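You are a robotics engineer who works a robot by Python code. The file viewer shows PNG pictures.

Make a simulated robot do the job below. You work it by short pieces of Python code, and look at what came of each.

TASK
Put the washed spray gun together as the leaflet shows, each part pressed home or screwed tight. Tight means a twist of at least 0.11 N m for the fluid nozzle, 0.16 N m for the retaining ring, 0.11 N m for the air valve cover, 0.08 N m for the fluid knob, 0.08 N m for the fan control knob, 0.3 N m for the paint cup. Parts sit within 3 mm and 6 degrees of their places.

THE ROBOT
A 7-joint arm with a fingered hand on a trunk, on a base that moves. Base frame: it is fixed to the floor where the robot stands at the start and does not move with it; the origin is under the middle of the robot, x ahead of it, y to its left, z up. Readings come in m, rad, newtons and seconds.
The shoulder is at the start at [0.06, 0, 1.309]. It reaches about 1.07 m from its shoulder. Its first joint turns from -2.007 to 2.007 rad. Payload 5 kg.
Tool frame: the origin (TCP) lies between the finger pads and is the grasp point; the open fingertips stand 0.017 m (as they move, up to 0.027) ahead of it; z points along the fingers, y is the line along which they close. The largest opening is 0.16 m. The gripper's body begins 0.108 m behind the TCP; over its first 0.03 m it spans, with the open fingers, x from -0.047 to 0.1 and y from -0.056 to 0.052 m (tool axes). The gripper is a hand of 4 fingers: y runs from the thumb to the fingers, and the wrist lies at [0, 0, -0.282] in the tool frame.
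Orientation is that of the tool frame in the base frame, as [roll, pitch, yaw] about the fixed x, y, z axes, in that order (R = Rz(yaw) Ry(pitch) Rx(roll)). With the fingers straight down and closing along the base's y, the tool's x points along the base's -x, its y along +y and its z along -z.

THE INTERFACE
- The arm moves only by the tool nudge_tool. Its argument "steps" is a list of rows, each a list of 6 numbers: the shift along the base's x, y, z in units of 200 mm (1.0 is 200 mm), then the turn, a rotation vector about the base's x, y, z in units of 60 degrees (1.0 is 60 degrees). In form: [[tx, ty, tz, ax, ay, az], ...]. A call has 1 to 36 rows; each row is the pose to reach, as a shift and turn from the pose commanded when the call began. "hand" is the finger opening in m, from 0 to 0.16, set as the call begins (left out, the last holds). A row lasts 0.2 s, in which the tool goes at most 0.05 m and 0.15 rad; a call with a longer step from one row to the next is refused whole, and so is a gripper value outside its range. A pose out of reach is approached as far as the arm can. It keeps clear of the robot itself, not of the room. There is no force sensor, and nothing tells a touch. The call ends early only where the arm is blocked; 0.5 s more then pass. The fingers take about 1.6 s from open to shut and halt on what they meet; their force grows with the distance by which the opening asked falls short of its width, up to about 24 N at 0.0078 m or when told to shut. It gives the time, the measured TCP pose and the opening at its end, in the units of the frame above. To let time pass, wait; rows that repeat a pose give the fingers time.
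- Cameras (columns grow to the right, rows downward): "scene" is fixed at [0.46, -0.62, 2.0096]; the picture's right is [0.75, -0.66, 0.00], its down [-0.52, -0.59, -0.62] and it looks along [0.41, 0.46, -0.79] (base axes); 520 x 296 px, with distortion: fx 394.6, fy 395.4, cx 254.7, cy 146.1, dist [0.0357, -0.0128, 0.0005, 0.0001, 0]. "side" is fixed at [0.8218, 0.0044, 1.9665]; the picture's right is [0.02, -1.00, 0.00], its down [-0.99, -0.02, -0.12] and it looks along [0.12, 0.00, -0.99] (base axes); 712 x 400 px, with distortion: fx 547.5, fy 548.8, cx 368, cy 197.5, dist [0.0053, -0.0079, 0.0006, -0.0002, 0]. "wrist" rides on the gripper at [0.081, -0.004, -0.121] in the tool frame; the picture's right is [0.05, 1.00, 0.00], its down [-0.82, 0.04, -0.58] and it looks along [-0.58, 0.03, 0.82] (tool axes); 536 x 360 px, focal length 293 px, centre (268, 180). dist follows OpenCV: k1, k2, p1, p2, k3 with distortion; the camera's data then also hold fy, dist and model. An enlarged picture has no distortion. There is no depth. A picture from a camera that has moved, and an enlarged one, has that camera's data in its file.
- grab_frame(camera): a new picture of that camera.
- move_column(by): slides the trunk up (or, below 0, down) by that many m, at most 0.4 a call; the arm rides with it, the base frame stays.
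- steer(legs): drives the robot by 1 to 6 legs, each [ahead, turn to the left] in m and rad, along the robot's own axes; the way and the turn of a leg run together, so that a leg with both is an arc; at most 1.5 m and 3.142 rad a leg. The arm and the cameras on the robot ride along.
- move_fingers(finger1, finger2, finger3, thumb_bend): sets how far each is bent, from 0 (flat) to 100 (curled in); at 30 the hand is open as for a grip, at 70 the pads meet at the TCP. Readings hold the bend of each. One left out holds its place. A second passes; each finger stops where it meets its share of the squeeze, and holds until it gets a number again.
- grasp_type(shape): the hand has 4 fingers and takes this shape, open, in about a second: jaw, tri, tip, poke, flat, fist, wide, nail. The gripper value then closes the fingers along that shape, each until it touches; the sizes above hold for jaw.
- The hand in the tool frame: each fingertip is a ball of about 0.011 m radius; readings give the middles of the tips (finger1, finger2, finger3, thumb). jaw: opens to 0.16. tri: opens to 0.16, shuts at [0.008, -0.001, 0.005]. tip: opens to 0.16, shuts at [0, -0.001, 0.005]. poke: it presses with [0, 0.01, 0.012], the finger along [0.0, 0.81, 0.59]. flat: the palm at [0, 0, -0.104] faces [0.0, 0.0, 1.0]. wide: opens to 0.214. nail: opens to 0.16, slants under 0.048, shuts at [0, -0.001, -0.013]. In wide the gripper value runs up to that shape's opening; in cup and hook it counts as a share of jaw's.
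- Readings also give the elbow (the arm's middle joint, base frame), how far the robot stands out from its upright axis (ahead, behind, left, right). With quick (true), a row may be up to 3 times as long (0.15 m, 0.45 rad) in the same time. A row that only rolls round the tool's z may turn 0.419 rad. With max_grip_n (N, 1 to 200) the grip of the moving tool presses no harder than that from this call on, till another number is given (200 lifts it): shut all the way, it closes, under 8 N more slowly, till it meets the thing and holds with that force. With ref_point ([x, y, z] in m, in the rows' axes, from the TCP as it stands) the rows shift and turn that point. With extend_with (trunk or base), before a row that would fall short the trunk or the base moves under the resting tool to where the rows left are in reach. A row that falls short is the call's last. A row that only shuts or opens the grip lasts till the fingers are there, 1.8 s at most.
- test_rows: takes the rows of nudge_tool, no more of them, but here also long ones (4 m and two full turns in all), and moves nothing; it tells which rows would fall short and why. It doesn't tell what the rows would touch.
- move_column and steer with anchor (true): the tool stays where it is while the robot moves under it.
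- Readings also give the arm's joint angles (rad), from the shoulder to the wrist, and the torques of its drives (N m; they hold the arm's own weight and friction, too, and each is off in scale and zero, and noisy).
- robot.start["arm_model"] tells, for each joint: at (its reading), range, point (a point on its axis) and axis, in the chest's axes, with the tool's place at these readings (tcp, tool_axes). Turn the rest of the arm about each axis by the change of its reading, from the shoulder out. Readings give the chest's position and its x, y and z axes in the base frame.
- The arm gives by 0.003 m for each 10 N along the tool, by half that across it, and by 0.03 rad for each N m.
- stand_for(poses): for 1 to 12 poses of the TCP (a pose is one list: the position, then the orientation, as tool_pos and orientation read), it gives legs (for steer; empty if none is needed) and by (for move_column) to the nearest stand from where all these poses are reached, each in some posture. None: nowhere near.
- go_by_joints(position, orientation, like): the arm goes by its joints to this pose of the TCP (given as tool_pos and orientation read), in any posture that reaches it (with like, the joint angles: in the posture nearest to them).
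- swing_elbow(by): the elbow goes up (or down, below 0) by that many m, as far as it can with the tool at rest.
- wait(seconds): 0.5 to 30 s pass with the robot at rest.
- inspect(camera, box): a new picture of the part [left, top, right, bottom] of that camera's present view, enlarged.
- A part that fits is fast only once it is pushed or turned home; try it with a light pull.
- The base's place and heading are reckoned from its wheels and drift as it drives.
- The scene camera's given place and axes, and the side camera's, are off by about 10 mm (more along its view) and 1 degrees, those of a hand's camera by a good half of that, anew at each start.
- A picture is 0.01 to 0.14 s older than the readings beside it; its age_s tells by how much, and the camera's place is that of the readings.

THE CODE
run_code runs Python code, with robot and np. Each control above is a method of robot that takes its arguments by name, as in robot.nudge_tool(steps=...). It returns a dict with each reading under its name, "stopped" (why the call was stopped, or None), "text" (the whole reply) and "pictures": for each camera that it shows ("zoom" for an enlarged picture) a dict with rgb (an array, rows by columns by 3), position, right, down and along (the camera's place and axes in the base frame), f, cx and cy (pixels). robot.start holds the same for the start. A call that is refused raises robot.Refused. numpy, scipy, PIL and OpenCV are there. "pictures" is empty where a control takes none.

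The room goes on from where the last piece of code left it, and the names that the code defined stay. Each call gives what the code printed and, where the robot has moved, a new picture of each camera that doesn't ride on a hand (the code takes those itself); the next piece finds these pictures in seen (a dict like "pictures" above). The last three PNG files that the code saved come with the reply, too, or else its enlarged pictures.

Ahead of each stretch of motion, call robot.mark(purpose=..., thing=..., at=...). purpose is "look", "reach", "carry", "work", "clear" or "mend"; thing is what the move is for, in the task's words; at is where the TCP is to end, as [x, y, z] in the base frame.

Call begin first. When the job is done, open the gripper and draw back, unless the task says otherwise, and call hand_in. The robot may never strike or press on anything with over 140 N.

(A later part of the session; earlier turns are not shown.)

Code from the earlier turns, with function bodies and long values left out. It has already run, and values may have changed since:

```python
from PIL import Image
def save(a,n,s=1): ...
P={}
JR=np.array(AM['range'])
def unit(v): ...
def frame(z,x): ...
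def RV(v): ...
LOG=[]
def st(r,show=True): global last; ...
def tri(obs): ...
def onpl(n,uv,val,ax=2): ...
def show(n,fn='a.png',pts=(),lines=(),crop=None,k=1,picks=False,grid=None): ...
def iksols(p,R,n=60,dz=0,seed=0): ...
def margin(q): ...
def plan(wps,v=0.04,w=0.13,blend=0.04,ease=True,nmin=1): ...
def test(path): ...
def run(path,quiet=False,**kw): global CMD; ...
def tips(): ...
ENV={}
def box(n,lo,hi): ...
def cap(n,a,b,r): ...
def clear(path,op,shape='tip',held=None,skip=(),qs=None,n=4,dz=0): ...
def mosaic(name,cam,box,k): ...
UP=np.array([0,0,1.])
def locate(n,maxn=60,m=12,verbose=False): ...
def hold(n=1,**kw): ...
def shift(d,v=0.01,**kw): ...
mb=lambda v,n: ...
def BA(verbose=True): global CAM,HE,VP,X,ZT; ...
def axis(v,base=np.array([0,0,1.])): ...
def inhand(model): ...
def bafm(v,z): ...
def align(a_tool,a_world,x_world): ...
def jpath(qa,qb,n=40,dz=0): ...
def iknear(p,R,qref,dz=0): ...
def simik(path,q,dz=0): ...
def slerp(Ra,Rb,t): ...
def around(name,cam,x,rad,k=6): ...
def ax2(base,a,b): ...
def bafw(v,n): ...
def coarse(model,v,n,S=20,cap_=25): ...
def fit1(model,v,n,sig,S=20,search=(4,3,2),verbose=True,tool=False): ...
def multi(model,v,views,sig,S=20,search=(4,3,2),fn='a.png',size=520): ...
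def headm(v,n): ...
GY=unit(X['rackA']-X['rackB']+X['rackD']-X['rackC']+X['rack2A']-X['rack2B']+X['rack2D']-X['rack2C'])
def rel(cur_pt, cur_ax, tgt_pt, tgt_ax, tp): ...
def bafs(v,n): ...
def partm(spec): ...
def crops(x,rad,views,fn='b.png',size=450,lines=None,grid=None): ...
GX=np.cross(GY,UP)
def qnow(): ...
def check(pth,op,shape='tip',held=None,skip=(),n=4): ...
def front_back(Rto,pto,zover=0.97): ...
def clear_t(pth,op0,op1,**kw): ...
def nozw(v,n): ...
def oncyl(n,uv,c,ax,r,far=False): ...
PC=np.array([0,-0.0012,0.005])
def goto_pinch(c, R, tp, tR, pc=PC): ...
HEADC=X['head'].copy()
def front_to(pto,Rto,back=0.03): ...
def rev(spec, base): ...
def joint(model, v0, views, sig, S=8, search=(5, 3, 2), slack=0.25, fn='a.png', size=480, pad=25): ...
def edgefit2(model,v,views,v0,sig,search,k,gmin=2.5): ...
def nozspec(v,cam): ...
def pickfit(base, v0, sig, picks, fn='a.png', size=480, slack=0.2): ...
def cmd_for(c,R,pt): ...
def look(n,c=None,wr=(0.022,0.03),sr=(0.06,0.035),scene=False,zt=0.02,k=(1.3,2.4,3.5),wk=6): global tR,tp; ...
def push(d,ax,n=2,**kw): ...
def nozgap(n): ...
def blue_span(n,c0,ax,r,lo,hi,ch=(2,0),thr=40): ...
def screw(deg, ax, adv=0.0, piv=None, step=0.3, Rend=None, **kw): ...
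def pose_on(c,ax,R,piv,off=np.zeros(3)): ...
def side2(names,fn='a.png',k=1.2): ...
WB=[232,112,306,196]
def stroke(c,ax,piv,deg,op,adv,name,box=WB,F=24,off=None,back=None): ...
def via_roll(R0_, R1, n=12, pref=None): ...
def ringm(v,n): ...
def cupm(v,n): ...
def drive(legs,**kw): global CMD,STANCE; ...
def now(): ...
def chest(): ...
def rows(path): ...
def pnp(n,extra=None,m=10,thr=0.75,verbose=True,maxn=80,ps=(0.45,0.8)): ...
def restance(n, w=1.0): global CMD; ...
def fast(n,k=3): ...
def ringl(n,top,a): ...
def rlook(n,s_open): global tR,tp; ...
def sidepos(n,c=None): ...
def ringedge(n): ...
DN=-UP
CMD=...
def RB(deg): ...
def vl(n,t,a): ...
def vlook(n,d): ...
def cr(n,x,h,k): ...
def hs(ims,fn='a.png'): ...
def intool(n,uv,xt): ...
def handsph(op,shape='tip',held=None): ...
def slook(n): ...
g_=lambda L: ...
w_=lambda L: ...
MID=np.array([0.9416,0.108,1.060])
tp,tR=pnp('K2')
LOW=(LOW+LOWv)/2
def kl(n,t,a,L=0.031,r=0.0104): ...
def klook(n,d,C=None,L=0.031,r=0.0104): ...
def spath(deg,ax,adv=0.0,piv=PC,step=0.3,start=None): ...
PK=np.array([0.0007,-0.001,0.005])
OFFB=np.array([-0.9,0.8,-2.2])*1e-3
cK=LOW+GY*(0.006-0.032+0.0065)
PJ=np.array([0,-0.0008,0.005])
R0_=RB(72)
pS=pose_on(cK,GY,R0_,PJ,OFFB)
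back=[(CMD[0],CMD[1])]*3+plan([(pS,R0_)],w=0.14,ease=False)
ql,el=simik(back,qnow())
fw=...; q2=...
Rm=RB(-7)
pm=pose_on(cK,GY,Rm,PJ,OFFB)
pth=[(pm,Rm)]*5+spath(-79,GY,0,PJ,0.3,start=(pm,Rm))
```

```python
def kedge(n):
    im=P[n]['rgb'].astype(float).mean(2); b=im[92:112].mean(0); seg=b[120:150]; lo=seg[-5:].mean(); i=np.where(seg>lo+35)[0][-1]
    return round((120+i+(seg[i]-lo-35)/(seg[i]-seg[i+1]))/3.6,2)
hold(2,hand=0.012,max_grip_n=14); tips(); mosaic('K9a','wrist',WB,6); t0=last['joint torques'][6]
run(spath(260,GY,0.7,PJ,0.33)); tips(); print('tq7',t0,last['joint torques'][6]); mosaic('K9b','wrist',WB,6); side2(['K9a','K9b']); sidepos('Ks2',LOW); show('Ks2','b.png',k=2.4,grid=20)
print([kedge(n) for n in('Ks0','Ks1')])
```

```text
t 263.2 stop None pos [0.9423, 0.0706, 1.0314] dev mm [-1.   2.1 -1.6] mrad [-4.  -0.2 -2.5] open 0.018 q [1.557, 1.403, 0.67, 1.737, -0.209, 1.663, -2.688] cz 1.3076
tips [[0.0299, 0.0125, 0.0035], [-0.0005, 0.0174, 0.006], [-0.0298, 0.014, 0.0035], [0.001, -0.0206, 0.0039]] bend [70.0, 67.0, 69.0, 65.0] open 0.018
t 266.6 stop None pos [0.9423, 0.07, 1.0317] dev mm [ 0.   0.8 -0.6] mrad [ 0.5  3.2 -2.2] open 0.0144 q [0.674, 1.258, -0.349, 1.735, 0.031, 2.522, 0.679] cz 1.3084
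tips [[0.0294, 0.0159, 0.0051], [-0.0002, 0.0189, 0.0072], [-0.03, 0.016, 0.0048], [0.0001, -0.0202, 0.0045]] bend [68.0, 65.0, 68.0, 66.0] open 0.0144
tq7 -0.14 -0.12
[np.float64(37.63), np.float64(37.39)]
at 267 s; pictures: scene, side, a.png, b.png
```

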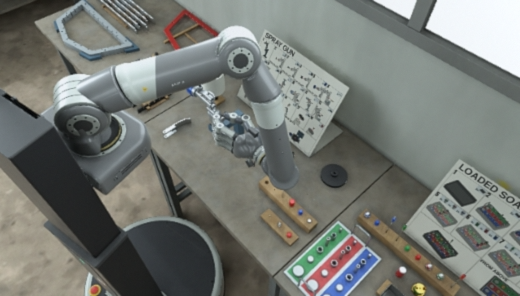

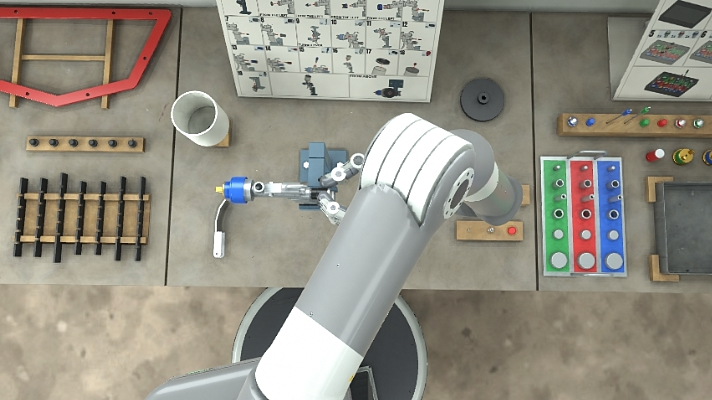

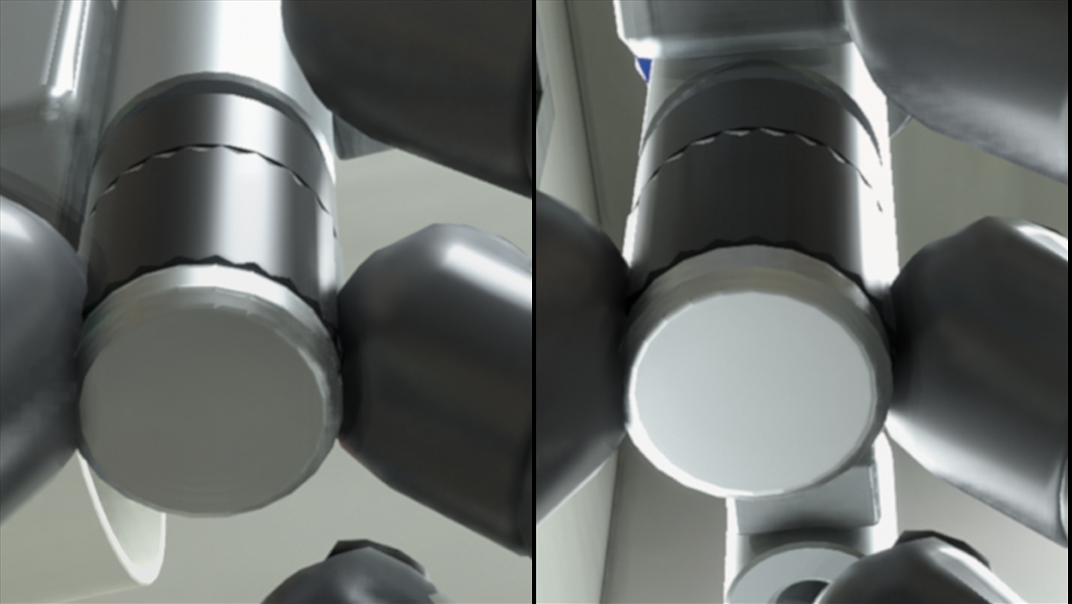

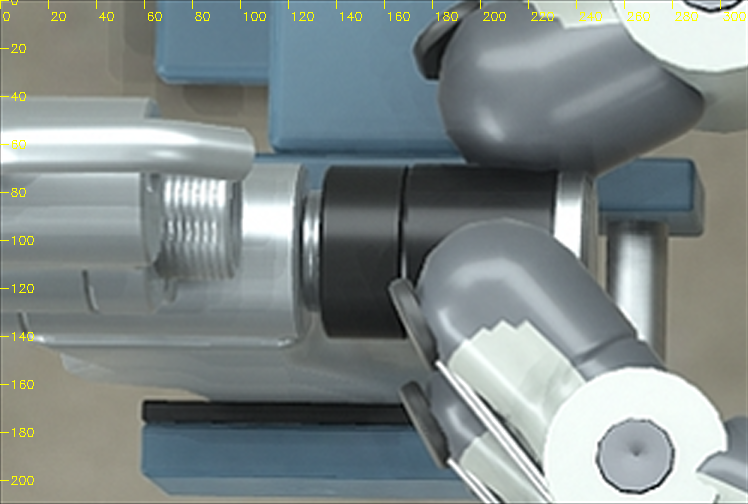

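```python
print([kedge(n) for n in('Ks0','Ks1','Ks2')])
pth=spath(110,GY,0.3,PJ,0.33); print(test(pth)); run(pth); tips()
pth=[(CMD[0],CMD[1])]+spath(-340,GY,0,PJ,0.41); print(test(pth))
run(pth,hand=0.03); sidepos('Ks3',LOW)
klook('K10',0.007,L=0.032); print('pinch',(tp+tR@PJ-cK)*1000,(tR[:,2]-GY)*1000); print([kedge(n) for n in('Ks0','Ks1','Ks2','Ks3')])
```

```text
[np.float64(37.63), np.float64(37.39), np.float64(36.76)]
every row is in reach
t 268.3 stop None pos [0.9428, 0.0698, 1.0316] dev mm [-0.6  0.3 -1.3] mrad [-2.9  5.3  0.7] open 0.0139 q [0.618, 1.281, -0.412, 1.73, -0.014, 2.623, 2.492] cz 1.31
tips [[0.0299, 0.0139, 0.0046], [-0.0004, 0.0184, 0.0059], [-0.0301, 0.0123, 0.0053], [0.0002, -0.0214, 0.0051]] bend [69.0, 66.0, 69.0, 66.0] open 0.0139
every row is in reach
t 273.6 stop None pos [0.9422, 0.0708, 1.0309] dev mm [-1.5  1.3 -1.9] mrad [ 1.9  0.3 -0.9] open 0.0299 q [1.874, 1.803, 1.094, 1.733, -0.744, 1.653, -1.653] cz 1.307
K10 matches 26 vis-meas [-0.13  0.71  0.61  0.07  0.79  0.39] vis-cmd [-1.52  1.64 -2.18] [1.7 0.4 0.5]
pinch [-0.6326  1.8408  0.0261] [-0.4664 -0.0046  1.7028]
[np.float64(37.63), np.float64(37.39), np.float64(36.76), np.float64(36.47)]
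at 274 s; pictures: scene, side, a.png, b.png, c.png
```

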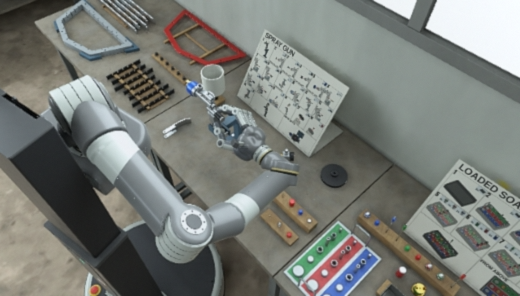

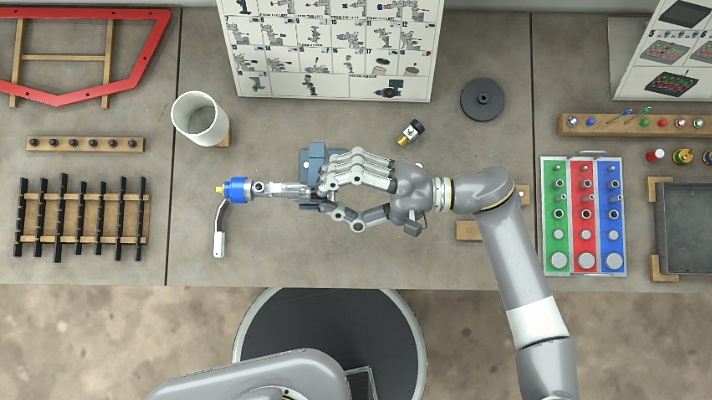

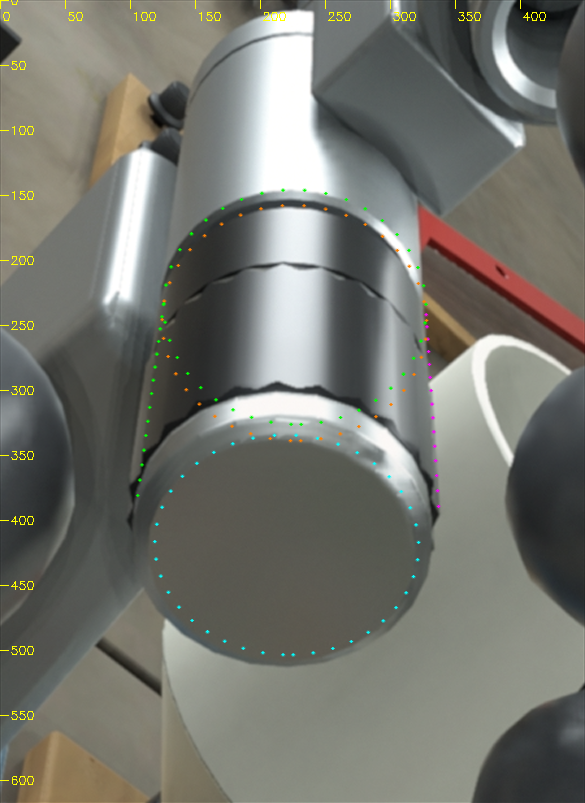

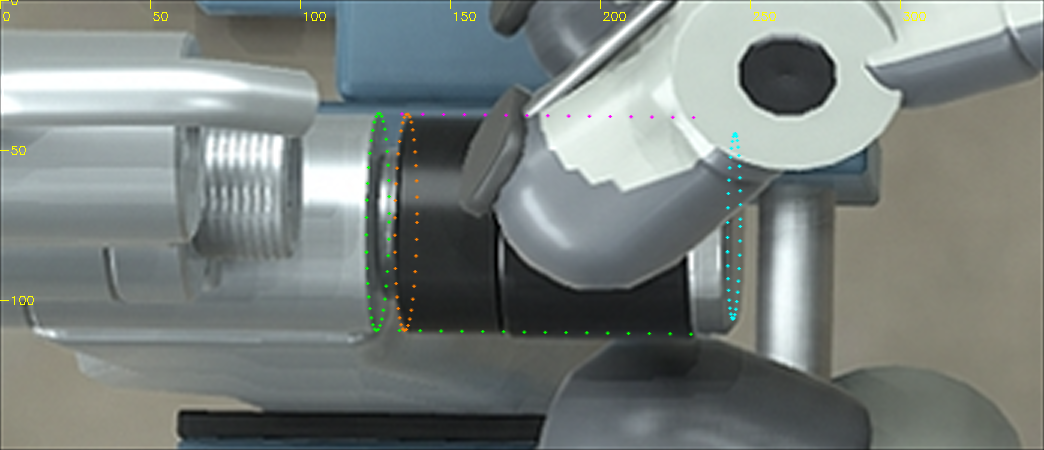

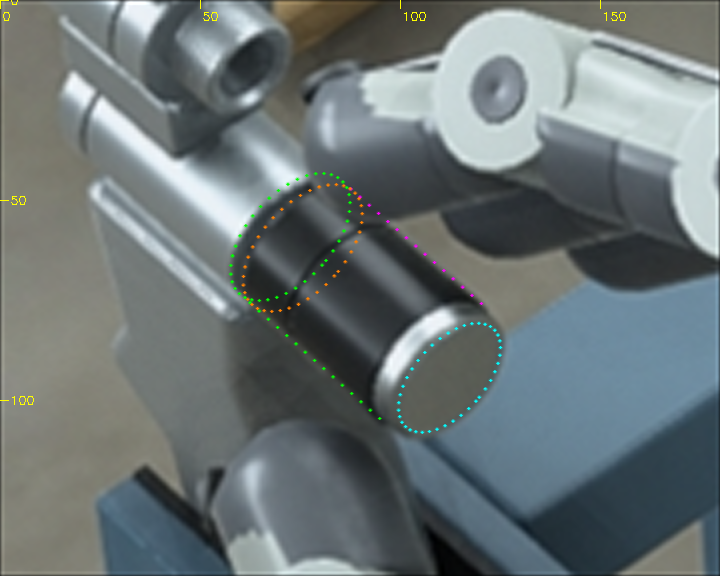

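```python
print(last['elbow'])
hold(2,hand=0.012,max_grip_n=14,quiet=True); mosaic('K11a','wrist',WB,6)
pth=spath(335,GY,0.9,PJ,0.37); print(test(pth)); run(pth); tips(); mosaic('K11b','wrist',WB,6); side2(['K11a','K11b']); print('tq7',last['joint torques'][6])
pth=[(CMD[0],CMD[1])]+spath(-320,GY,0,PJ,0.41); print(test(pth))
run(pth,hand=0.03); sidepos('Ks4',LOW); print([kedge(n) for n in('Ks0','Ks1','Ks2','Ks3','Ks4')]); show('Ks4','b.png',k=2.4,grid=20); print(last['elbow'])
```

```text
[0.5888, -0.247, 1.2006]
every row is in reach
t 279.0 stop None pos [0.9427, 0.0727, 1.0297] dev mm [-0.7  2.3 -3.3] mrad [-1.1 -0.4 -2.3] open 0.0148 q [0.637, 1.264, -0.386, 1.742, 0.01, 2.578, 2.449] cz 1.3055
tips [[0.0303, 0.0137, 0.0048], [0.0005, 0.0183, 0.0064], [-0.0308, 0.0137, 0.0049], [-0.0003, -0.0209, 0.0038]] bend [69.0, 66.0, 69.0, 66.0] open 0.0148
tq7 -0.15
every row is in reach
t 283.3 stop None pos [0.9432, 0.0732, 1.0314] dev mm [-0.6  2.8 -1.2] mrad [-2.3 -9.6 -1.4] open 0.0293 q [1.854, 1.758, 1.061, 1.74, -0.686, 1.63, -1.438] cz 1.3057
[np.float64(37.63), np.float64(37.39), np.float64(36.76), np.float64(36.47), np.float64(35.61)]
[0.5981, -0.2535, 1.2142]
at 283 s; pictures: scene, side, a.png, b.png
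```

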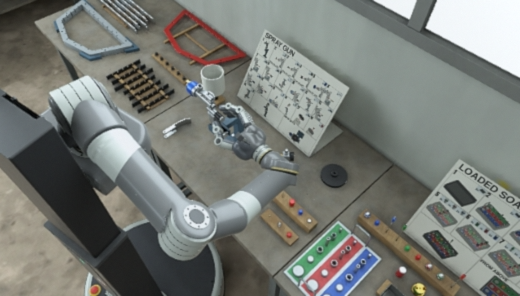

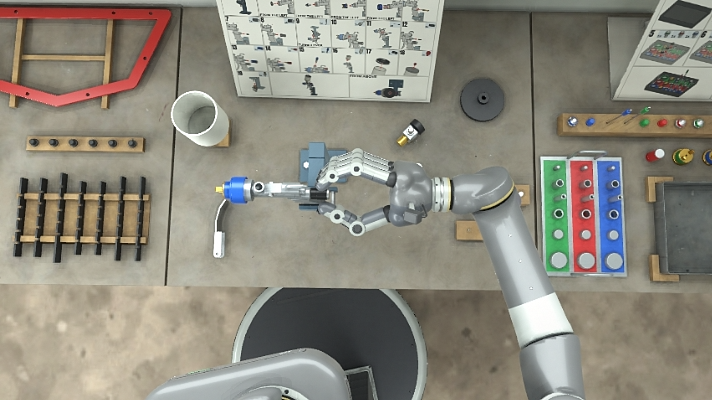

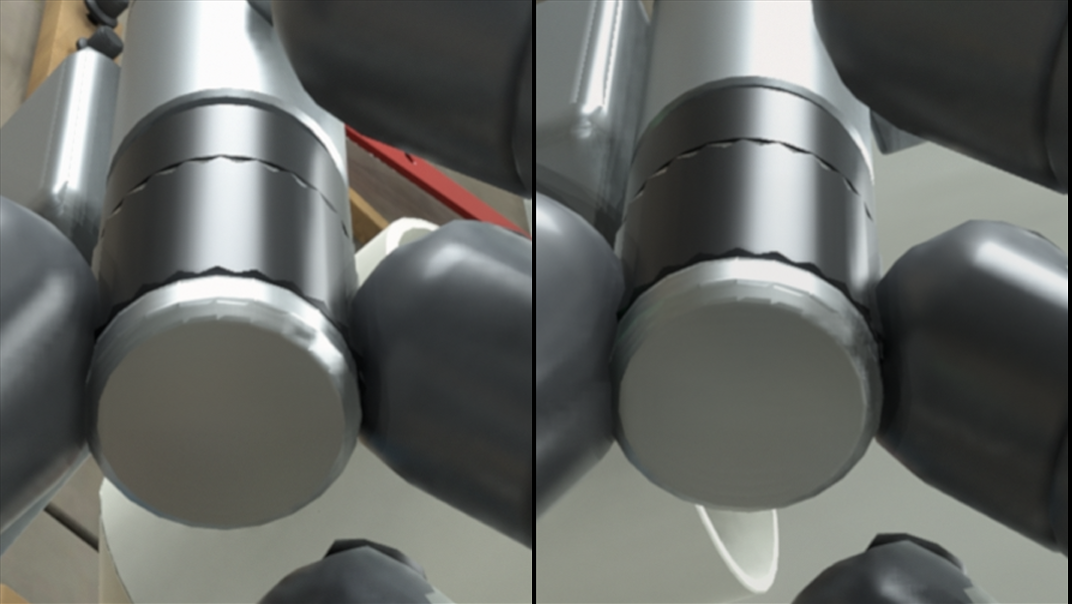

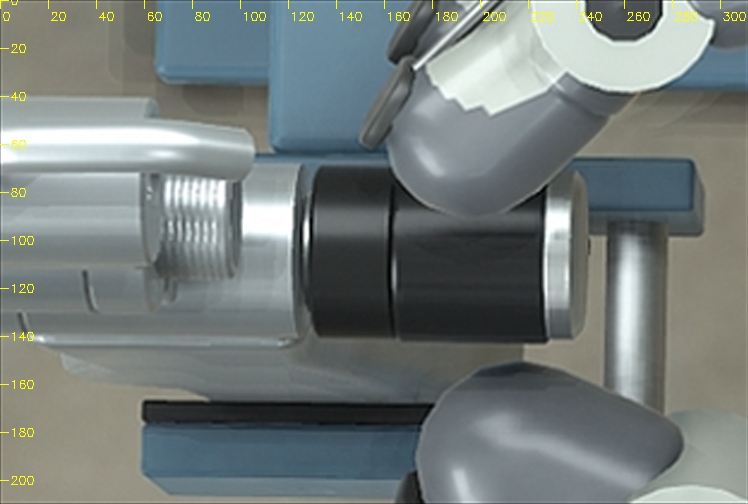

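```python
hold(2,hand=0.008,max_grip_n=24,quiet=True); tips(); mosaic('K12a','wrist',WB,6)
pth=spath(325,GY,0.8,PJ,0.36); print(test(pth)); run(pth); tips(); mosaic('K12b','wrist',WB,6); side2(['K12a','K12b']); print('tq',last['joint torques'])
sidepos('Ks5',LOW); show('Ks5','b.png',k=2.4,grid=20)
print([(l['clock'],l['joint angles'][6],l['joint torques'][6]) for l in LOG[-10:]])
```

```text
tips [[0.0305, 0.0078, 0.0026], [-0.0007, 0.0192, 0.0068], [-0.0296, 0.0067, 0.0033], [0.0006, -0.0189, 0.0045]] bend [72.0, 66.0, 72.0, 67.0] open 0.012
every row is in reach
t 288.5 stop None pos [0.9432, 0.0716, 1.0303] dev mm [-0.2  0.4 -2.6] mrad [-8.1 -2.7 -1.5] open 0.0108 q [0.616, 1.276, -0.408, 1.738, 0.002, 2.606, 2.499] cz 1.3091
tips [[0.029, 0.0118, 0.005], [0.0, 0.0179, 0.0064], [-0.0305, 0.0112, 0.0053], [-0.0007, -0.0217, 0.0047]] bend [70.0, 66.0, 70.0, 67.0] open 0.0108
tq [0.72, -28.68, -5.37, -0.7, -0.78, 0.97, 0.03]
[(261.8, -2.688, -0.09), (263.2, -2.688, -0.14), (266.6, 0.679, -0.12), (268.3, 2.492, -0.11), (273.6, -1.653, -0.16), (275.1, -1.653, -0.14), (279.0, 2.449, -0.15), (283.3, -1.438, -0.05), (284.8, -1.433, -0.18), (288.5, 2.499, 0.03)]
at 288 s; pictures: scene, side, a.png, b.png
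```

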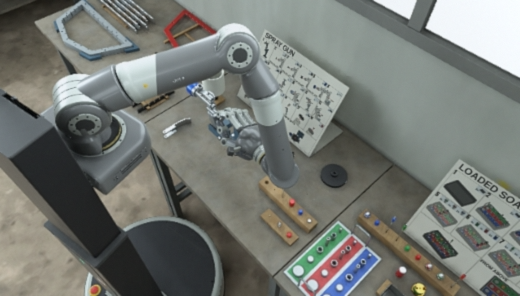

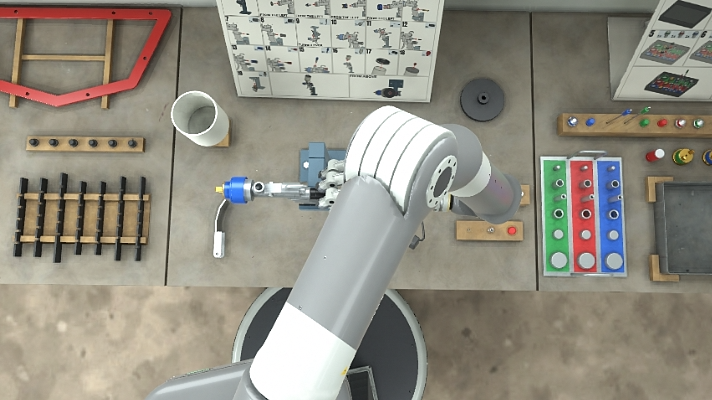

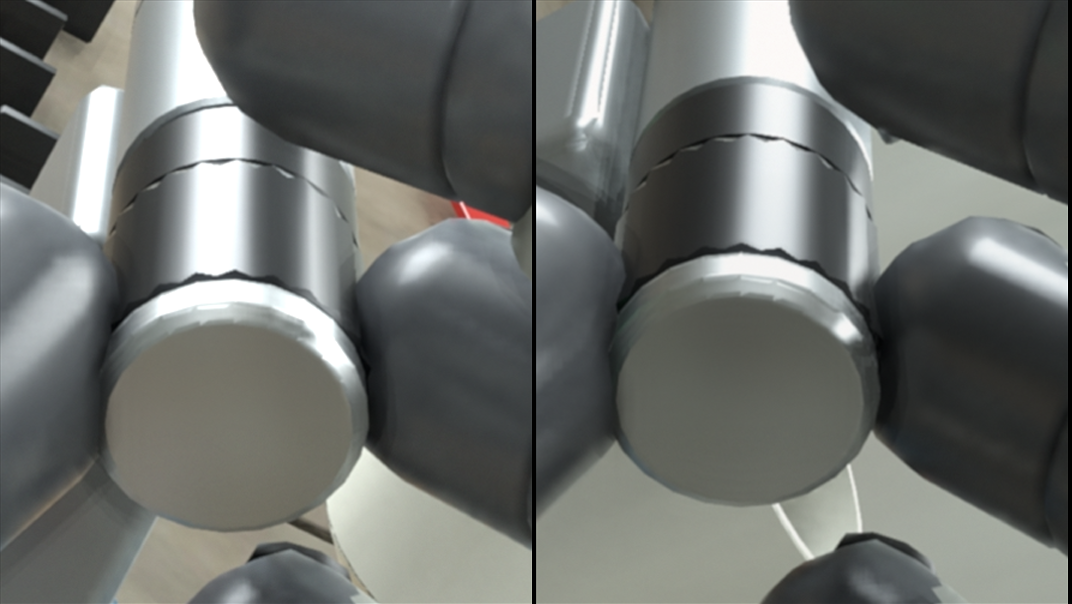

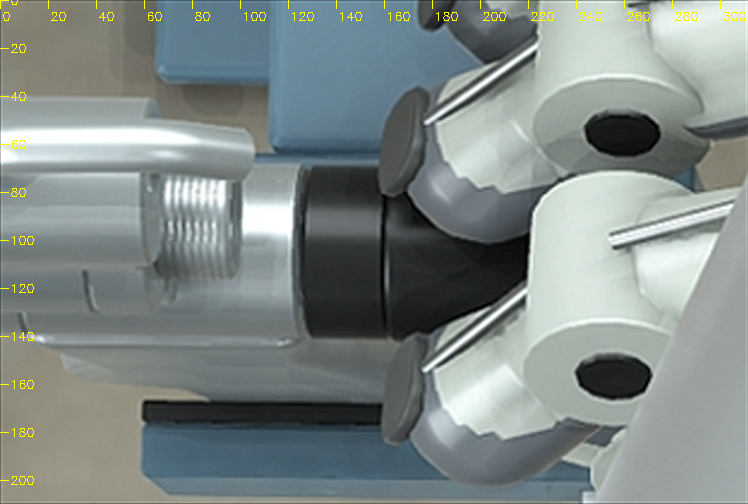

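```python
pth=spath(22,GY,0,PJ,0.13); print(test(pth)); run(pth); tips(); print('tq',last['joint torques']); mosaic('K13','wrist',WB,6); side2(['K12b','K13'])
sidepos('Ks6',LOW); print([kedge(n) for n in('Ks0','Ks4','Ks5','Ks6')])
```

```text
every row is in reach
t 289.6 stop None pos [0.9447, 0.073, 1.0295] dev mm [ 1.   1.8 -3.2] mrad [-2.7 -6.7 -3.8] open 0.0116 q [0.562, 1.307, -0.471, 1.735, -0.084, 2.754, 2.721] cz 1.309
tips [[0.0302, 0.0087, 0.0037], [-0.0001, 0.0167, 0.0057], [-0.0304, 0.01, 0.0042], [-0.0007, -0.0217, 0.0047]] bend [71.0, 67.0, 71.0, 67.0] open 0.0116
tq [0.28, -32.02, -5.06, -0.56, -1.1, 1.36, 0.04]
[np.float64(37.63), np.float64(35.61), np.float64(33.86), np.float64(33.88)]
at 290 s; pictures: scene, side, a.png
```

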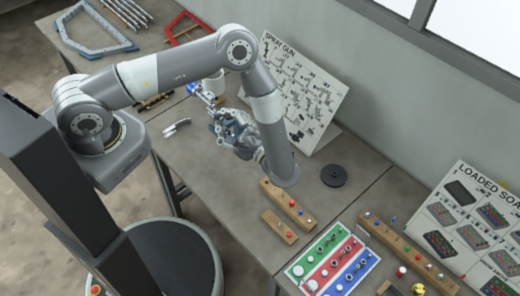

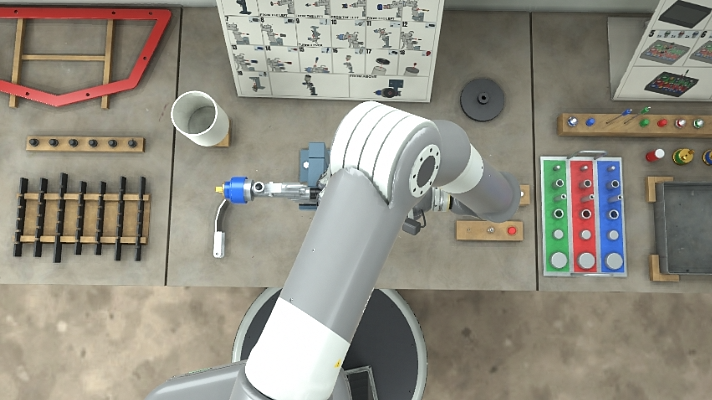

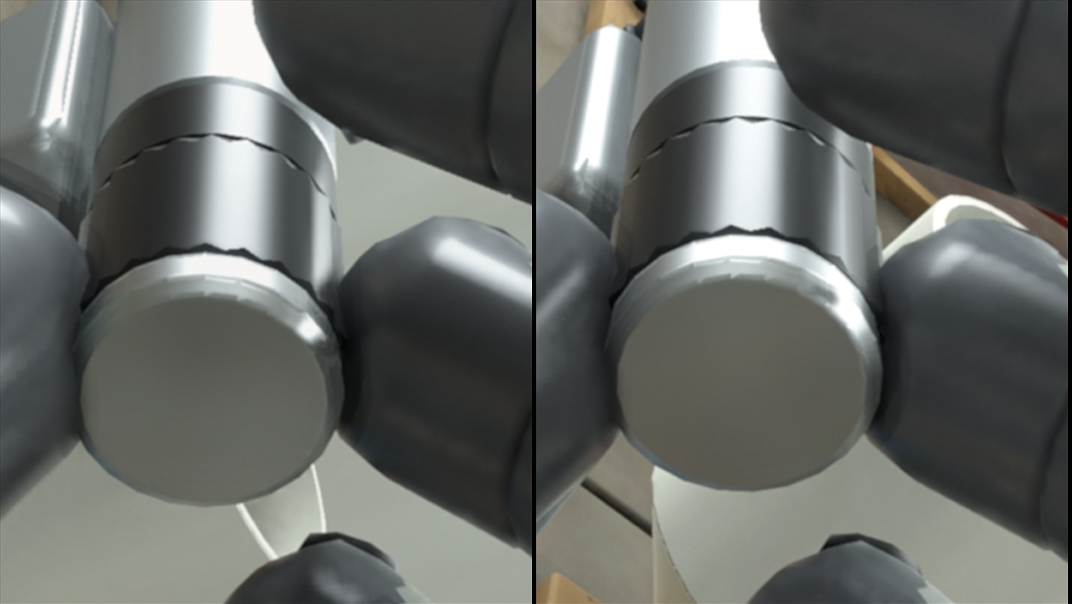

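```python
around('Ts','side',[0.895,0.305,0.81],[0.04,0.075]); around('Tc','scene',[0.895,0.305,0.81],[0.085,0.06])
hs([show('Ts',None,k=2.2,grid=20),show('Tc',None,k=3,grid=20)])
ims=[show('lf',None,crop=c,k=4.0) for c in [(520,140,660,270),(700,170,890,295),(490,440,620,585)]]; hs(ims,'b.png')
ims=[show('lf',None,crop=c,k=4.0) for c in [(920,160,1060,290),(1110,180,1250,305),(85,310,250,430)]]; hs(ims,'c.png')
```

```text
at 290 s; pictures: a.png, b.png, c.png
```

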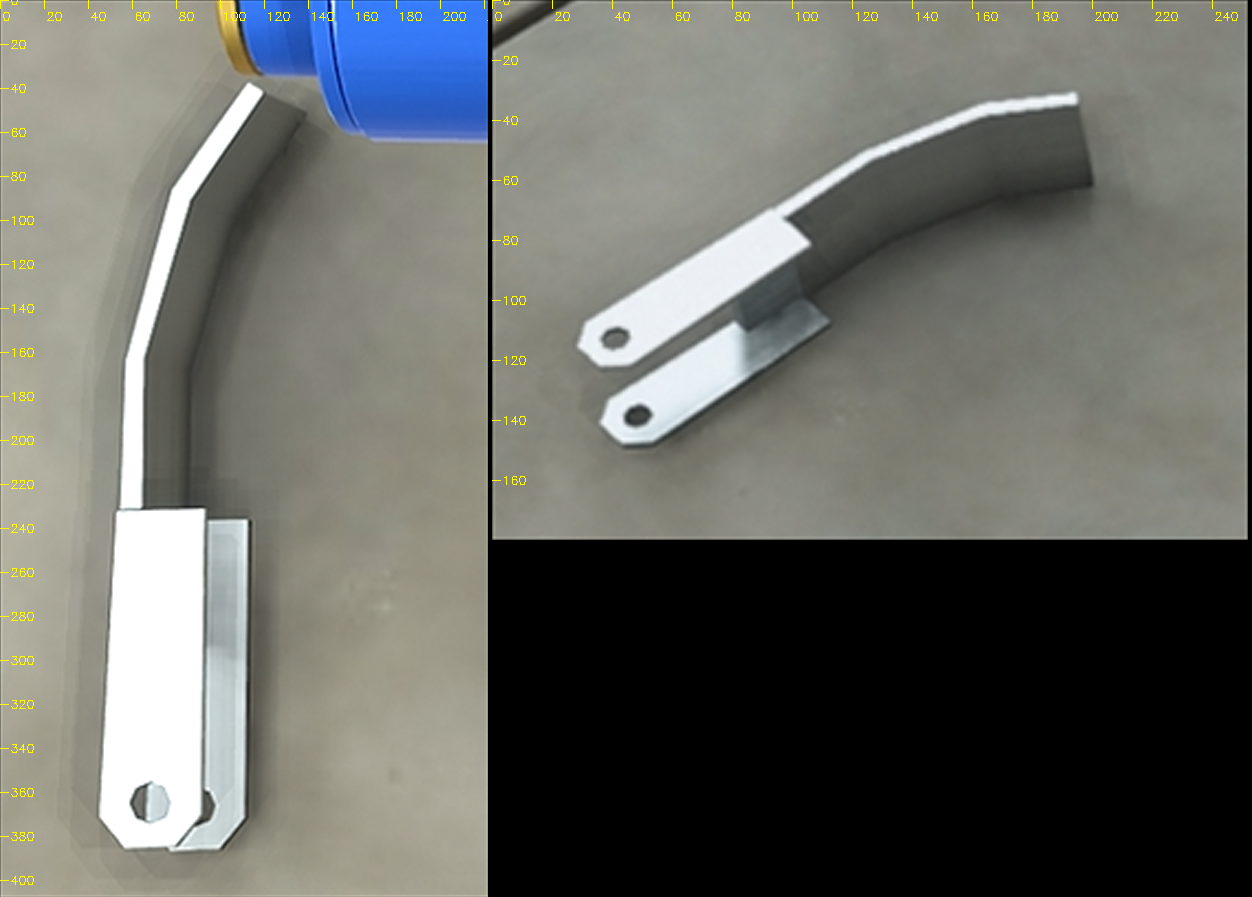

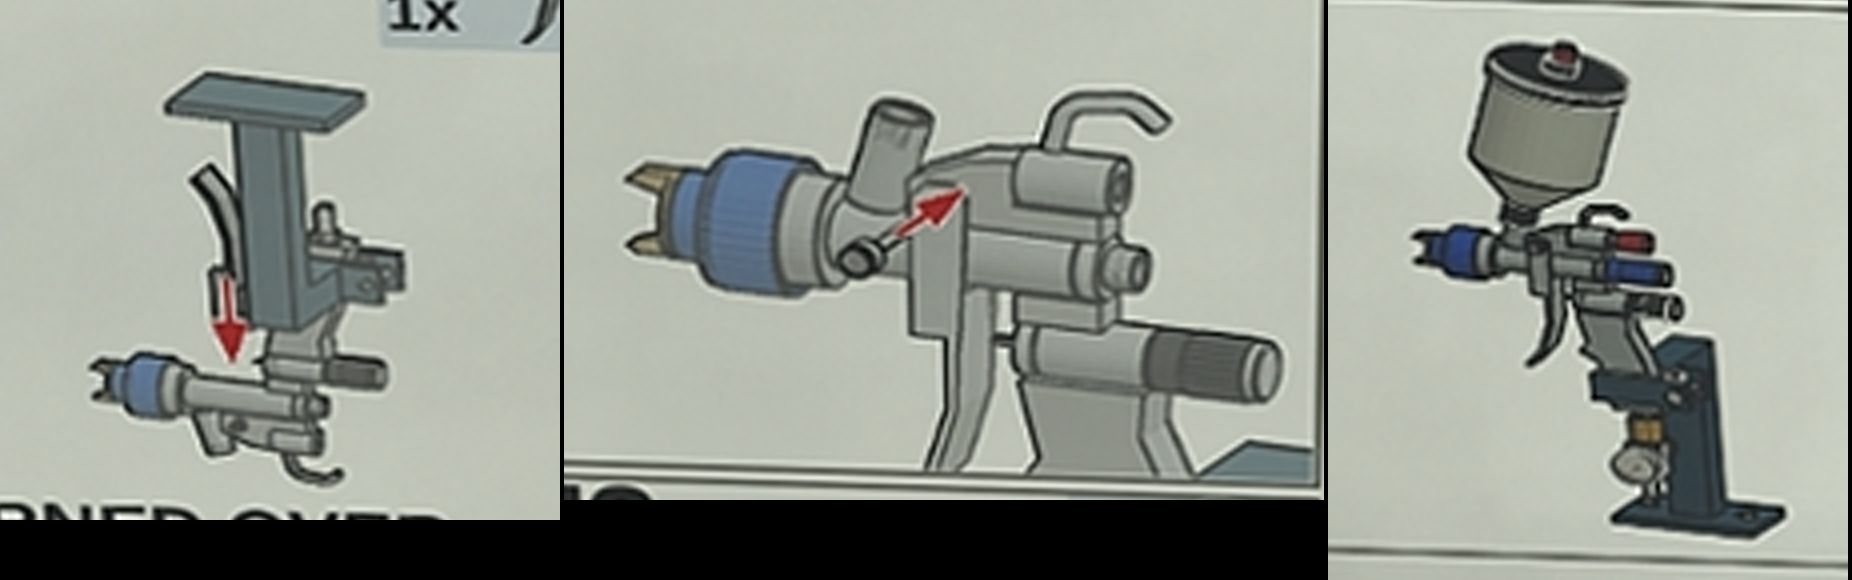

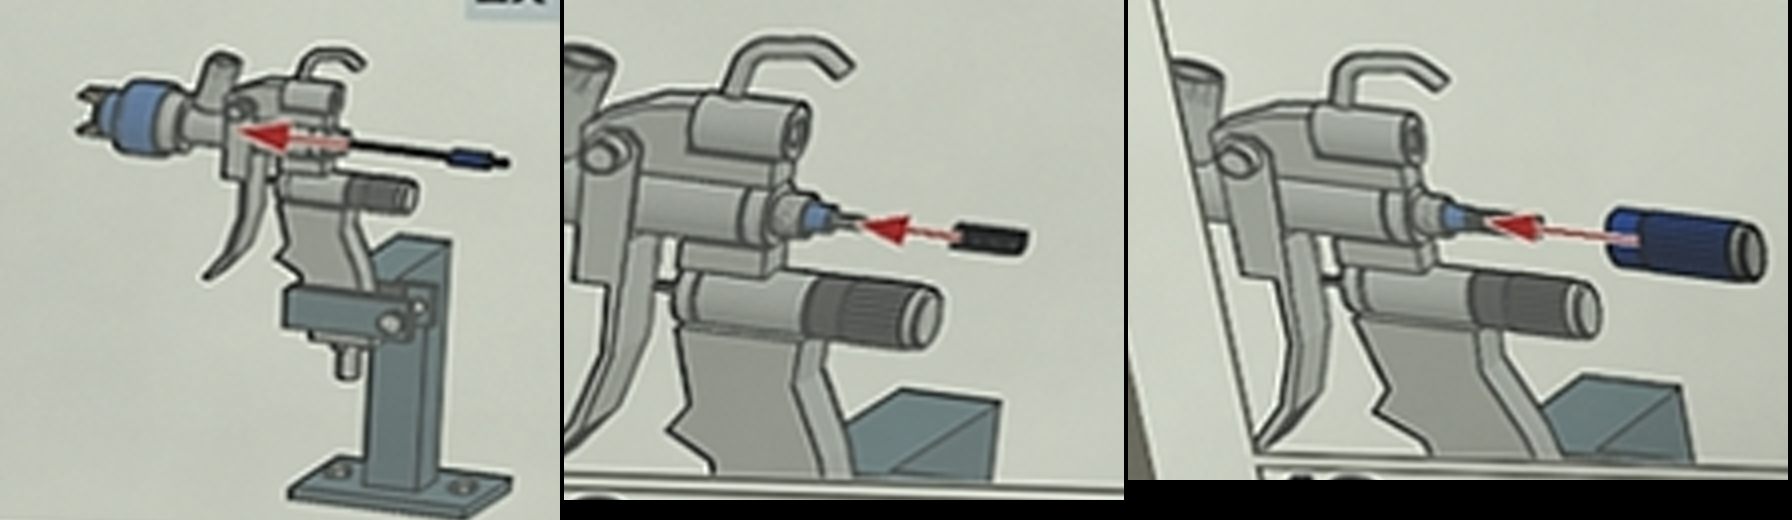

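```python
T={}
for nm,a,b in(('hole',(151,803),(615,338)),('c_back',(117,509),(776,208)),('c_front',(205,509),(811,243)),('b0',(131,509),(783,215)),('b1',(136,357),(872,153)),('b2',(181,195),(985,108)),('b3',(256,88),(1077,98)),('b3low',(304,115),(1092,185)),('lhole',(195,807),(637,415)),('lc_front',(248,519),(830,318))):
    x,e=tri([('Ts',np.array(a)/2.2),('Tc',(np.array(b)-[492,0])/3)]); T[nm]=x; print(nm,(x*1000).round(1),e.round(1))
for nm,uv in(('tipL',(125,848)),('tipR',(176,846)),('sL',(100,817)),('sR',(201,815))): print(nm,(onpl('Ts',np.array(uv)/2.2,T['hole'][2],2)*1000).round(1))
print('web top',onpl('Tc',(np.array((748,330))-[492,0])/3,0.8025,2),onpl('Tc',(np.array((735,298))-[492,0])/3,0.82,2))
around('Bs','side',[0.941,0.161,1.081],[0.03,0.025]); around('Bc','scene',[0.941,0.161,1.081],[0.04,0.035])
hs([show('Bs',None,k=3.5,grid=20),show('Bc',None,k=4,grid=20),show('V11w',None,crop=(690,40,850,200),k=4,grid=20)],'b.png')
```

```text
hole [838.4 312.  828.9] [0. 0.]
c_back [884.6 320.  828. ] [0.2 0.4]
c_front [884.7 306.1 828.8] [0. 0.]
b0 [884.8 317.9 827.4] [0.3 0.5]
b1 [908.6 317.9 829.3] [0.2 0.4]
b2 [934.5 312.2 829.1] [0.2 0.4]
b3 [951.7 301.5 828.5] [0.  0.1]
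b3low [950.8 300.8 800.4] [0.1 0.2]
lhole [838.4 312.1 802.5] [0. 0.]
lc_front [884.7 305.8 803.5] [0. 0.]
tipL [831.4 315.7 828.9]
tipR [831.8 307.8 828.9]
sL [836.1 319.9 828.9]
sR [836.7 304.1 828.9]
web top [0.8697 0.3157 0.8025] [0.8668 0.3112 0.82  ]
at 290 s; pictures: none, as the robot has not moved
```

```python
import os; print([(f,os.path.getsize(f)) for f in('a.png','b.png','c.png')],os.getcwd())
hs([show('Bs',None,k=3.5,grid=20),show('Bc',None,k=4,grid=20),show('V11w',None,crop=(690,40,850,200),k=4,grid=20)],'a.png')
```

```text
[('a.png', 558921), ('b.png', 840120), ('c.png', 649380)] /workdir/runs/start0
at 290 s; pictures: none, as the robot has not moved
```

```python
print([(f,os.path.getsize(f),os.path.getmtime(f)) for f in os.listdir('.') if f.endswith('png')][:10])
print(Image.open('a.png').size)
show('Bs','a.png',k=3.5,grid=20); show('Bc','b.png',k=4,grid=20); show('V11w','c.png',crop=(690,40,850,200),k=4,grid=20)
```

```text
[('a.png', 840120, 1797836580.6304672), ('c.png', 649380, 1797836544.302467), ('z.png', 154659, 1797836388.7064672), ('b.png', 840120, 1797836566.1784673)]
(2029, 640)
at 290 s; pictures: a.png, b.png, c.png
```

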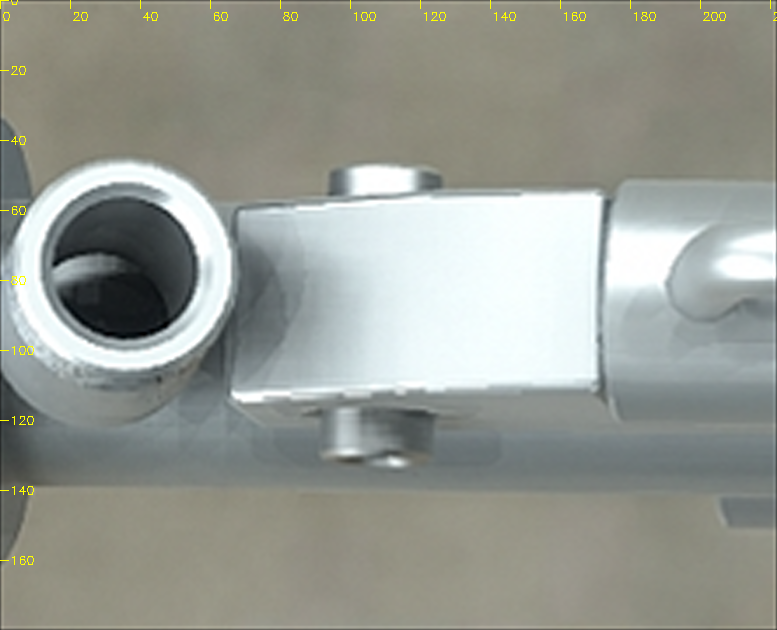

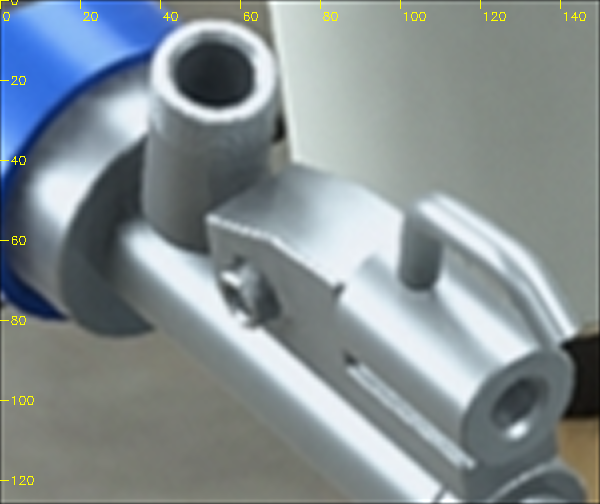

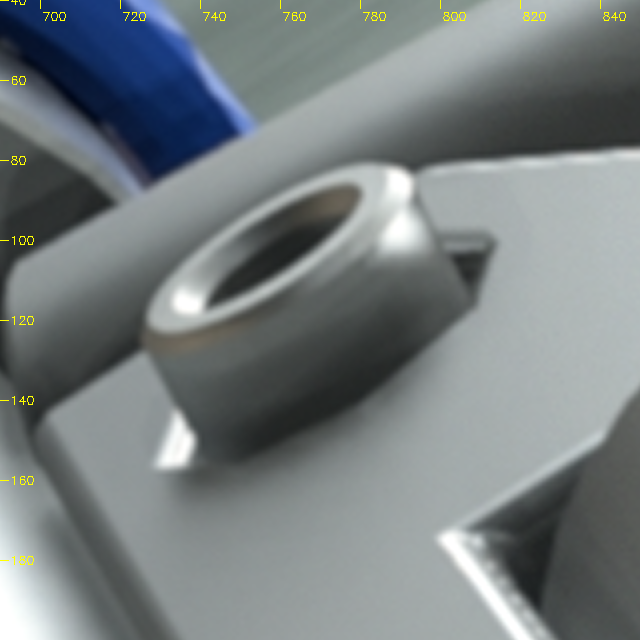

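```python
PB,e=tri([('Bs',np.array((377,459))/3.5),('Bc',np.array((237,292))/4),('V11w',np.array((760,102))),('G1',np.array((907.5,150.5)))]); print(PB,e)
print('far',onpl('Bs',np.array((386,174))/3.5,PB[2],2), 'axis x',(HEADC+GY*(PB[1]-HEADC[1]))[0])
h=T['hole']; ax_=unit(np.array([831.6,311.75,0])-np.array([884.65,313.05-0.0,0])); print(ax_)
ta=np.array([-1,-0.0,0]); 
for k,x in T.items(): d=(x-h)*1000; print(k,'down',round(d[0],1),'front',round(-d[1],1),'-> y,z',round(PB[1]*1000-d[1],1),round(PB[2]*1000-d[0],1))
```

```text
[0.9308 0.162  1.0793] [0.94 0.53 0.52 0.69]
far [0.9523 0.1619 1.0793] axis x 0.9416229259494603
[-0.9997 -0.0245  0.    ]
hole down 0.0 front -0.0 -> y,z 162.0 1079.3
c_back down 46.2 front -8.0 -> y,z 154.1 1033.1
c_front down 46.2 front 6.0 -> y,z 168.0 1033.0
b0 down 46.3 front -5.9 -> y,z 156.1 1032.9
b1 down 70.2 front -5.9 -> y,z 156.1 1009.1
b2 down 96.1 front -0.2 -> y,z 161.8 983.2
b3 down 113.3 front 10.5 -> y,z 172.6 966.0
b3low down 112.3 front 11.2 -> y,z 173.3 966.9
lhole down -0.0 front -0.1 -> y,z 162.0 1079.3
lc_front down 46.2 front 6.3 -> y,z 168.3 1033.0
at 290 s; pictures: none, as the robot has not moved
```

```python
print(JR, last['robot x, y, heading'],last['chest position'])
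# trigger frame: origin upper hole, axes s (toward tip), n (front), u (up when lying)
TL=(T['hole'].copy(),np.array([[1,0,0],[0,-1,0],[0,0,1.]]).T*1.0)
TL=(np.array([0.8384,0.312,0.8288]),np.array([[1,0,0],[0,-1,0],[0,0,1.]]).T)
PBc=np.array([0.9416,0.162,1.0793])
TF=(PBc-GX*0.0144,np.array([-UP,GY,-GX]).T)
print(np.linalg.det(TL[1]),np.linalg.det(TF[1]))
ty=np.array([-0.215,0.977,0]); ts=np.array([0.977,0.215,0]); tl=np.radians(10); tz=np.array([0,0,-np.cos(tl)])+ts*np.sin(tl)
def tgrip(F):
    o,A=F; y=A@ty; z=A@tz; R=np.array([np.cross(y,z),y,z]).T; c=o+A@np.array([0.1008,0.0027,-0.0065]); return c-R@PJ,R
pTL,RTL=tgrip(TL); pTF,RTF=tgrip(TF); print(pTL,RTL.round(2),pTF,RTF.round(2),sep='\n')
def moved(p,R,d,dth,lat=0):
    bx,by,bh=last['robot x, y, heading']; b=np.array([bx,by,0]); h=np.array([np.cos(bh),np.sin(bh),0]); Q=RV([0,0,-dth])
    return b+Q@(p-(b+h*d+np.cross(UP,h)*lat)),Q@R
poses={'Tpick':(pTL,RTL),'Tlow':(pTF-[0,0,0.045],RTF),'Tfin':(pTF,RTF),'pinpick':(np.array([0.974,-0.315,0.835]),frame(DN,[0,1,0])),'pinpre':(PBc-GX*0.06,frame(GX,UP)),'pinfin':(PBc-GX*0.014,frame(GX,UP)),'Bfar':(MID-GY*0.16,RB(55)),'B':(MID-GY*0.04,RB(0))}
for d,dth in((0,0),(-0.12,0),(-0.18,0),(-0.24,0),(-0.18,-0.3),(-0.24,-0.3)):
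    out=[]
    for k,(p,R) in poses.items():
        S=iksols(*moved(p,R,d,dth),n=14)
        out.append('%s %.2f'%(k,max([margin(q)[:6].min() for q in S]) if len(S) else -1))
    print(d,dth,out)
```

```text
[[-1.9548  1.9548]
 [-0.3142  2.7053]
 [-2.5656  2.5656]
 [ 0.0349  2.5656]
 [-2.8623  2.8623]
 [-2.8623  2.8623]
 [-3.002   3.002 ]] [0.5223, 0.1105, 0.229] [0.525, 0.1095, 1.309]
-1.0 -0.9999998020362791
[0.9382 0.3087 0.8272]
[[ 0.96 -0.22  0.17]
 [-0.21 -0.98 -0.04]
 [ 0.17  0.   -0.98]]
[0.9288 0.1652 0.9795]
[[-0.18 -0.01  0.98]
 [ 0.21  0.98  0.04]
 [-0.96  0.22 -0.17]]
0 0 ['Tpick 0.35', 'Tlow 0.11', 'Tfin -1.00', 'pinpick 1.04', 'pinpre -1.00', 'pinfin -1.00', 'Bfar 0.57', 'B 0.49']
-0.12 0 ['Tpick 0.68', 'Tlow 0.23', 'Tfin 0.12', 'pinpick 1.20', 'pinpre -1.00', 'pinfin 0.00', 'Bfar 0.67', 'B 0.51']
-0.18 0 ['Tpick 0.87', 'Tlow 0.33', 'Tfin 0.23', 'pinpick 1.00', 'pinpre 0.03', 'pinfin 0.12', 'Bfar 0.66', 'B 0.55']
-0.24 0 ['Tpick 1.09', 'Tlow 0.45', 'Tfin 0.36', 'pinpick 0.69', 'pinpre 0.15', 'pinfin 0.25', 'Bfar 0.61', 'B 0.70']
-0.18 -0.3 ['Tpick 0.90', 'Tlow 0.34', 'Tfin 0.24', 'pinpick 1.06', 'pinpre 0.05', 'pinfin 0.13', 'Bfar 0.82', 'B 0.83']
-0.24 -0.3 ['Tpick 1.12', 'Tlow 0.46', 'Tfin 0.37', 'pinpick 0.78', 'pinpre 0.17', 'pinfin 0.26', 'Bfar 0.72', 'B 0.89']
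at 290 s; pictures: none, as the robot has not moved
```

```python
def arcmove(L,th): 
    return (L*np.sin(th)/th,th,L*(1-np.cos(th))/th) if abs(th)>1e-6 else (L,0,0)
poses.update({'needlepick':(np.array([0.971,-0.194,0.93]),frame(DN,[-0.8,0.6,0])),'needleup':(np.array([0.971,-0.194,1.0]),frame(DN,[-0.8,0.6,0])),'knobpick':(np.array([1.025,-0.1,0.84]),frame(DN,[0,1,0])),'fanpick':(np.array([0.974,-0.235,0.86]),frame(DN,[0,1,0]))})
for L,th,dz in((-0.25,-0.25,0),(-0.28,-0.25,0),(-0.28,-0.45,0),(-0.25,-0.45,0.06),(-0.31,-0.45,-0.05)):
    out=[]
    for k,(p,R) in poses.items():
        S=iksols(*moved(p,R,*arcmove(L,th)),n=12,dz=dz)
        out.append('%s %.2f'%(k,max([margin(q)[:6].min() for q in S]) if len(S) else -1))
    print(L,th,dz,out)
S=iksols(*moved(*poses['pinpre'],*arcmove(-0.28,-0.45)),n=20); print(S.round(2))
```

```text
-0.25 -0.25 0 ['Tpick 1.12', 'Tlow 0.47', 'Tfin 0.38', 'pinpick 0.47', 'pinpre 0.17', 'pinfin 0.27', 'Bfar 0.40', 'B 0.90', 'needlepick 1.11', 'needleup 1.14', 'knobpick 0.87', 'fanpick 0.90']
-0.28 -0.25 0 ['Tpick 1.24', 'Tlow 0.54', 'Tfin 0.45', 'pinpick -1.00', 'pinpre 0.24', 'pinfin 0.35', 'Bfar -1.00', 'B 0.81', 'needlepick 0.95', 'needleup 0.99', 'knobpick 0.62', 'fanpick 0.70']
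-0.28 -0.45 0 ['Tpick 1.22', 'Tlow 0.54', 'Tfin 0.45', 'pinpick -1.00', 'pinpre 0.23', 'pinfin 0.34', 'Bfar -1.00', 'B 0.74', 'needlepick 0.90', 'needleup 0.94', 'knobpick 0.56', 'fanpick 0.62']
-0.25 -0.45 0.06 ['Tpick 1.20', 'Tlow 0.62', 'Tfin 0.51', 'pinpick -1.00', 'pinpre 0.29', 'pinfin 0.38', 'Bfar -1.00', 'B 0.76', 'needlepick 1.01', 'needleup 1.08', 'knobpick 0.68', 'fanpick 0.72']
-0.31 -0.45 -0.05 ['Tpick 1.24', 'Tlow 0.51', 'Tfin 0.43', 'pinpick -1.00', 'pinpre 0.23', 'pinfin 0.34', 'Bfar -1.00', 'B 0.64', 'needlepick 0.72', 'needleup 0.73', 'knobpick -1.00', 'fanpick 0.33']
[[-0.83  1.1  -0.33  2.33  2.86  2.08 -1.9 ]
 [ 0.88  1.89  0.99  2.33 -0.18 -1.65  0.66]
 [-1.48  1.53 -0.83  2.33 -2.86  1.51 -1.01]
 [-1.79  1.93 -1.    2.33  1.05 -1.09 -3.  ]
 [ 0.57  1.49  0.81  2.33  0.21 -2.03  1.26]
 [ 0.61  1.54  0.84  2.33  0.15 -1.99  1.18]
 [ 0.96  2.    1.01  2.33 -0.26 -1.54  0.51]
 [-0.23  1.05  0.18  2.33  0.94 -2.3   2.28]
 [ 0.27  1.24  0.59  2.33  2.1   2.24 -3.  ]
 [-0.1   1.08  0.29  2.33  0.86 -2.31  2.16]
 [-0.56  1.04 -0.1   2.33  1.07 -2.21  2.5 ]
 [-0.48  1.04 -0.04  2.33  2.58  2.24 -2.29]]
at 290 s; pictures: none, as the robot has not moved
```

```python
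cap('cover_in',LOW-GY*0.014,LOW+GY*0.0,0.0107)
robot.mark(purpose='clear',thing='air valve cover',at=[0.943,0.03,1.035])
p0=CMD[0].copy(); pth=[(p0,CMD[1])]+plan([(p0-GY*0.05+[-0.005,0,0.012],CMD[1])],v=0.02); print(test(pth))
run(pth,hand=0.034)
around('Ks7','side',LOW,(0.06,0.03)); show('Ks7','a.png',k=2.2)
robot.mark(purpose='reach',thing='trigger',at=[0.938,0.309,0.828])
drive([[-0.24,-0.25]])
```

```text
every row is in reach
t 292.0 stop None pos [0.938, 0.0229, 1.0424] dev mm [-0.9  1.7 -2.3] mrad [-0.1 -1.7 -3.7] open 0.0343 q [0.7, 1.281, -0.429, 1.649, -0.216, 2.786, 2.756] cz 1.3091
 None [0.2928, 0.0887, -0.029]
t 293.8 stop None pos [0.6684, -0.105, 1.0422] dev mm [-0.5  1.9 -2.3] mrad [-2.4 -1.1  0.5] open 0.0343 q [0.7, 1.279, -0.429, 1.649, -0.218, 2.787, 2.756] cz 1.3093
at 294 s; pictures: scene, side, a.png
```

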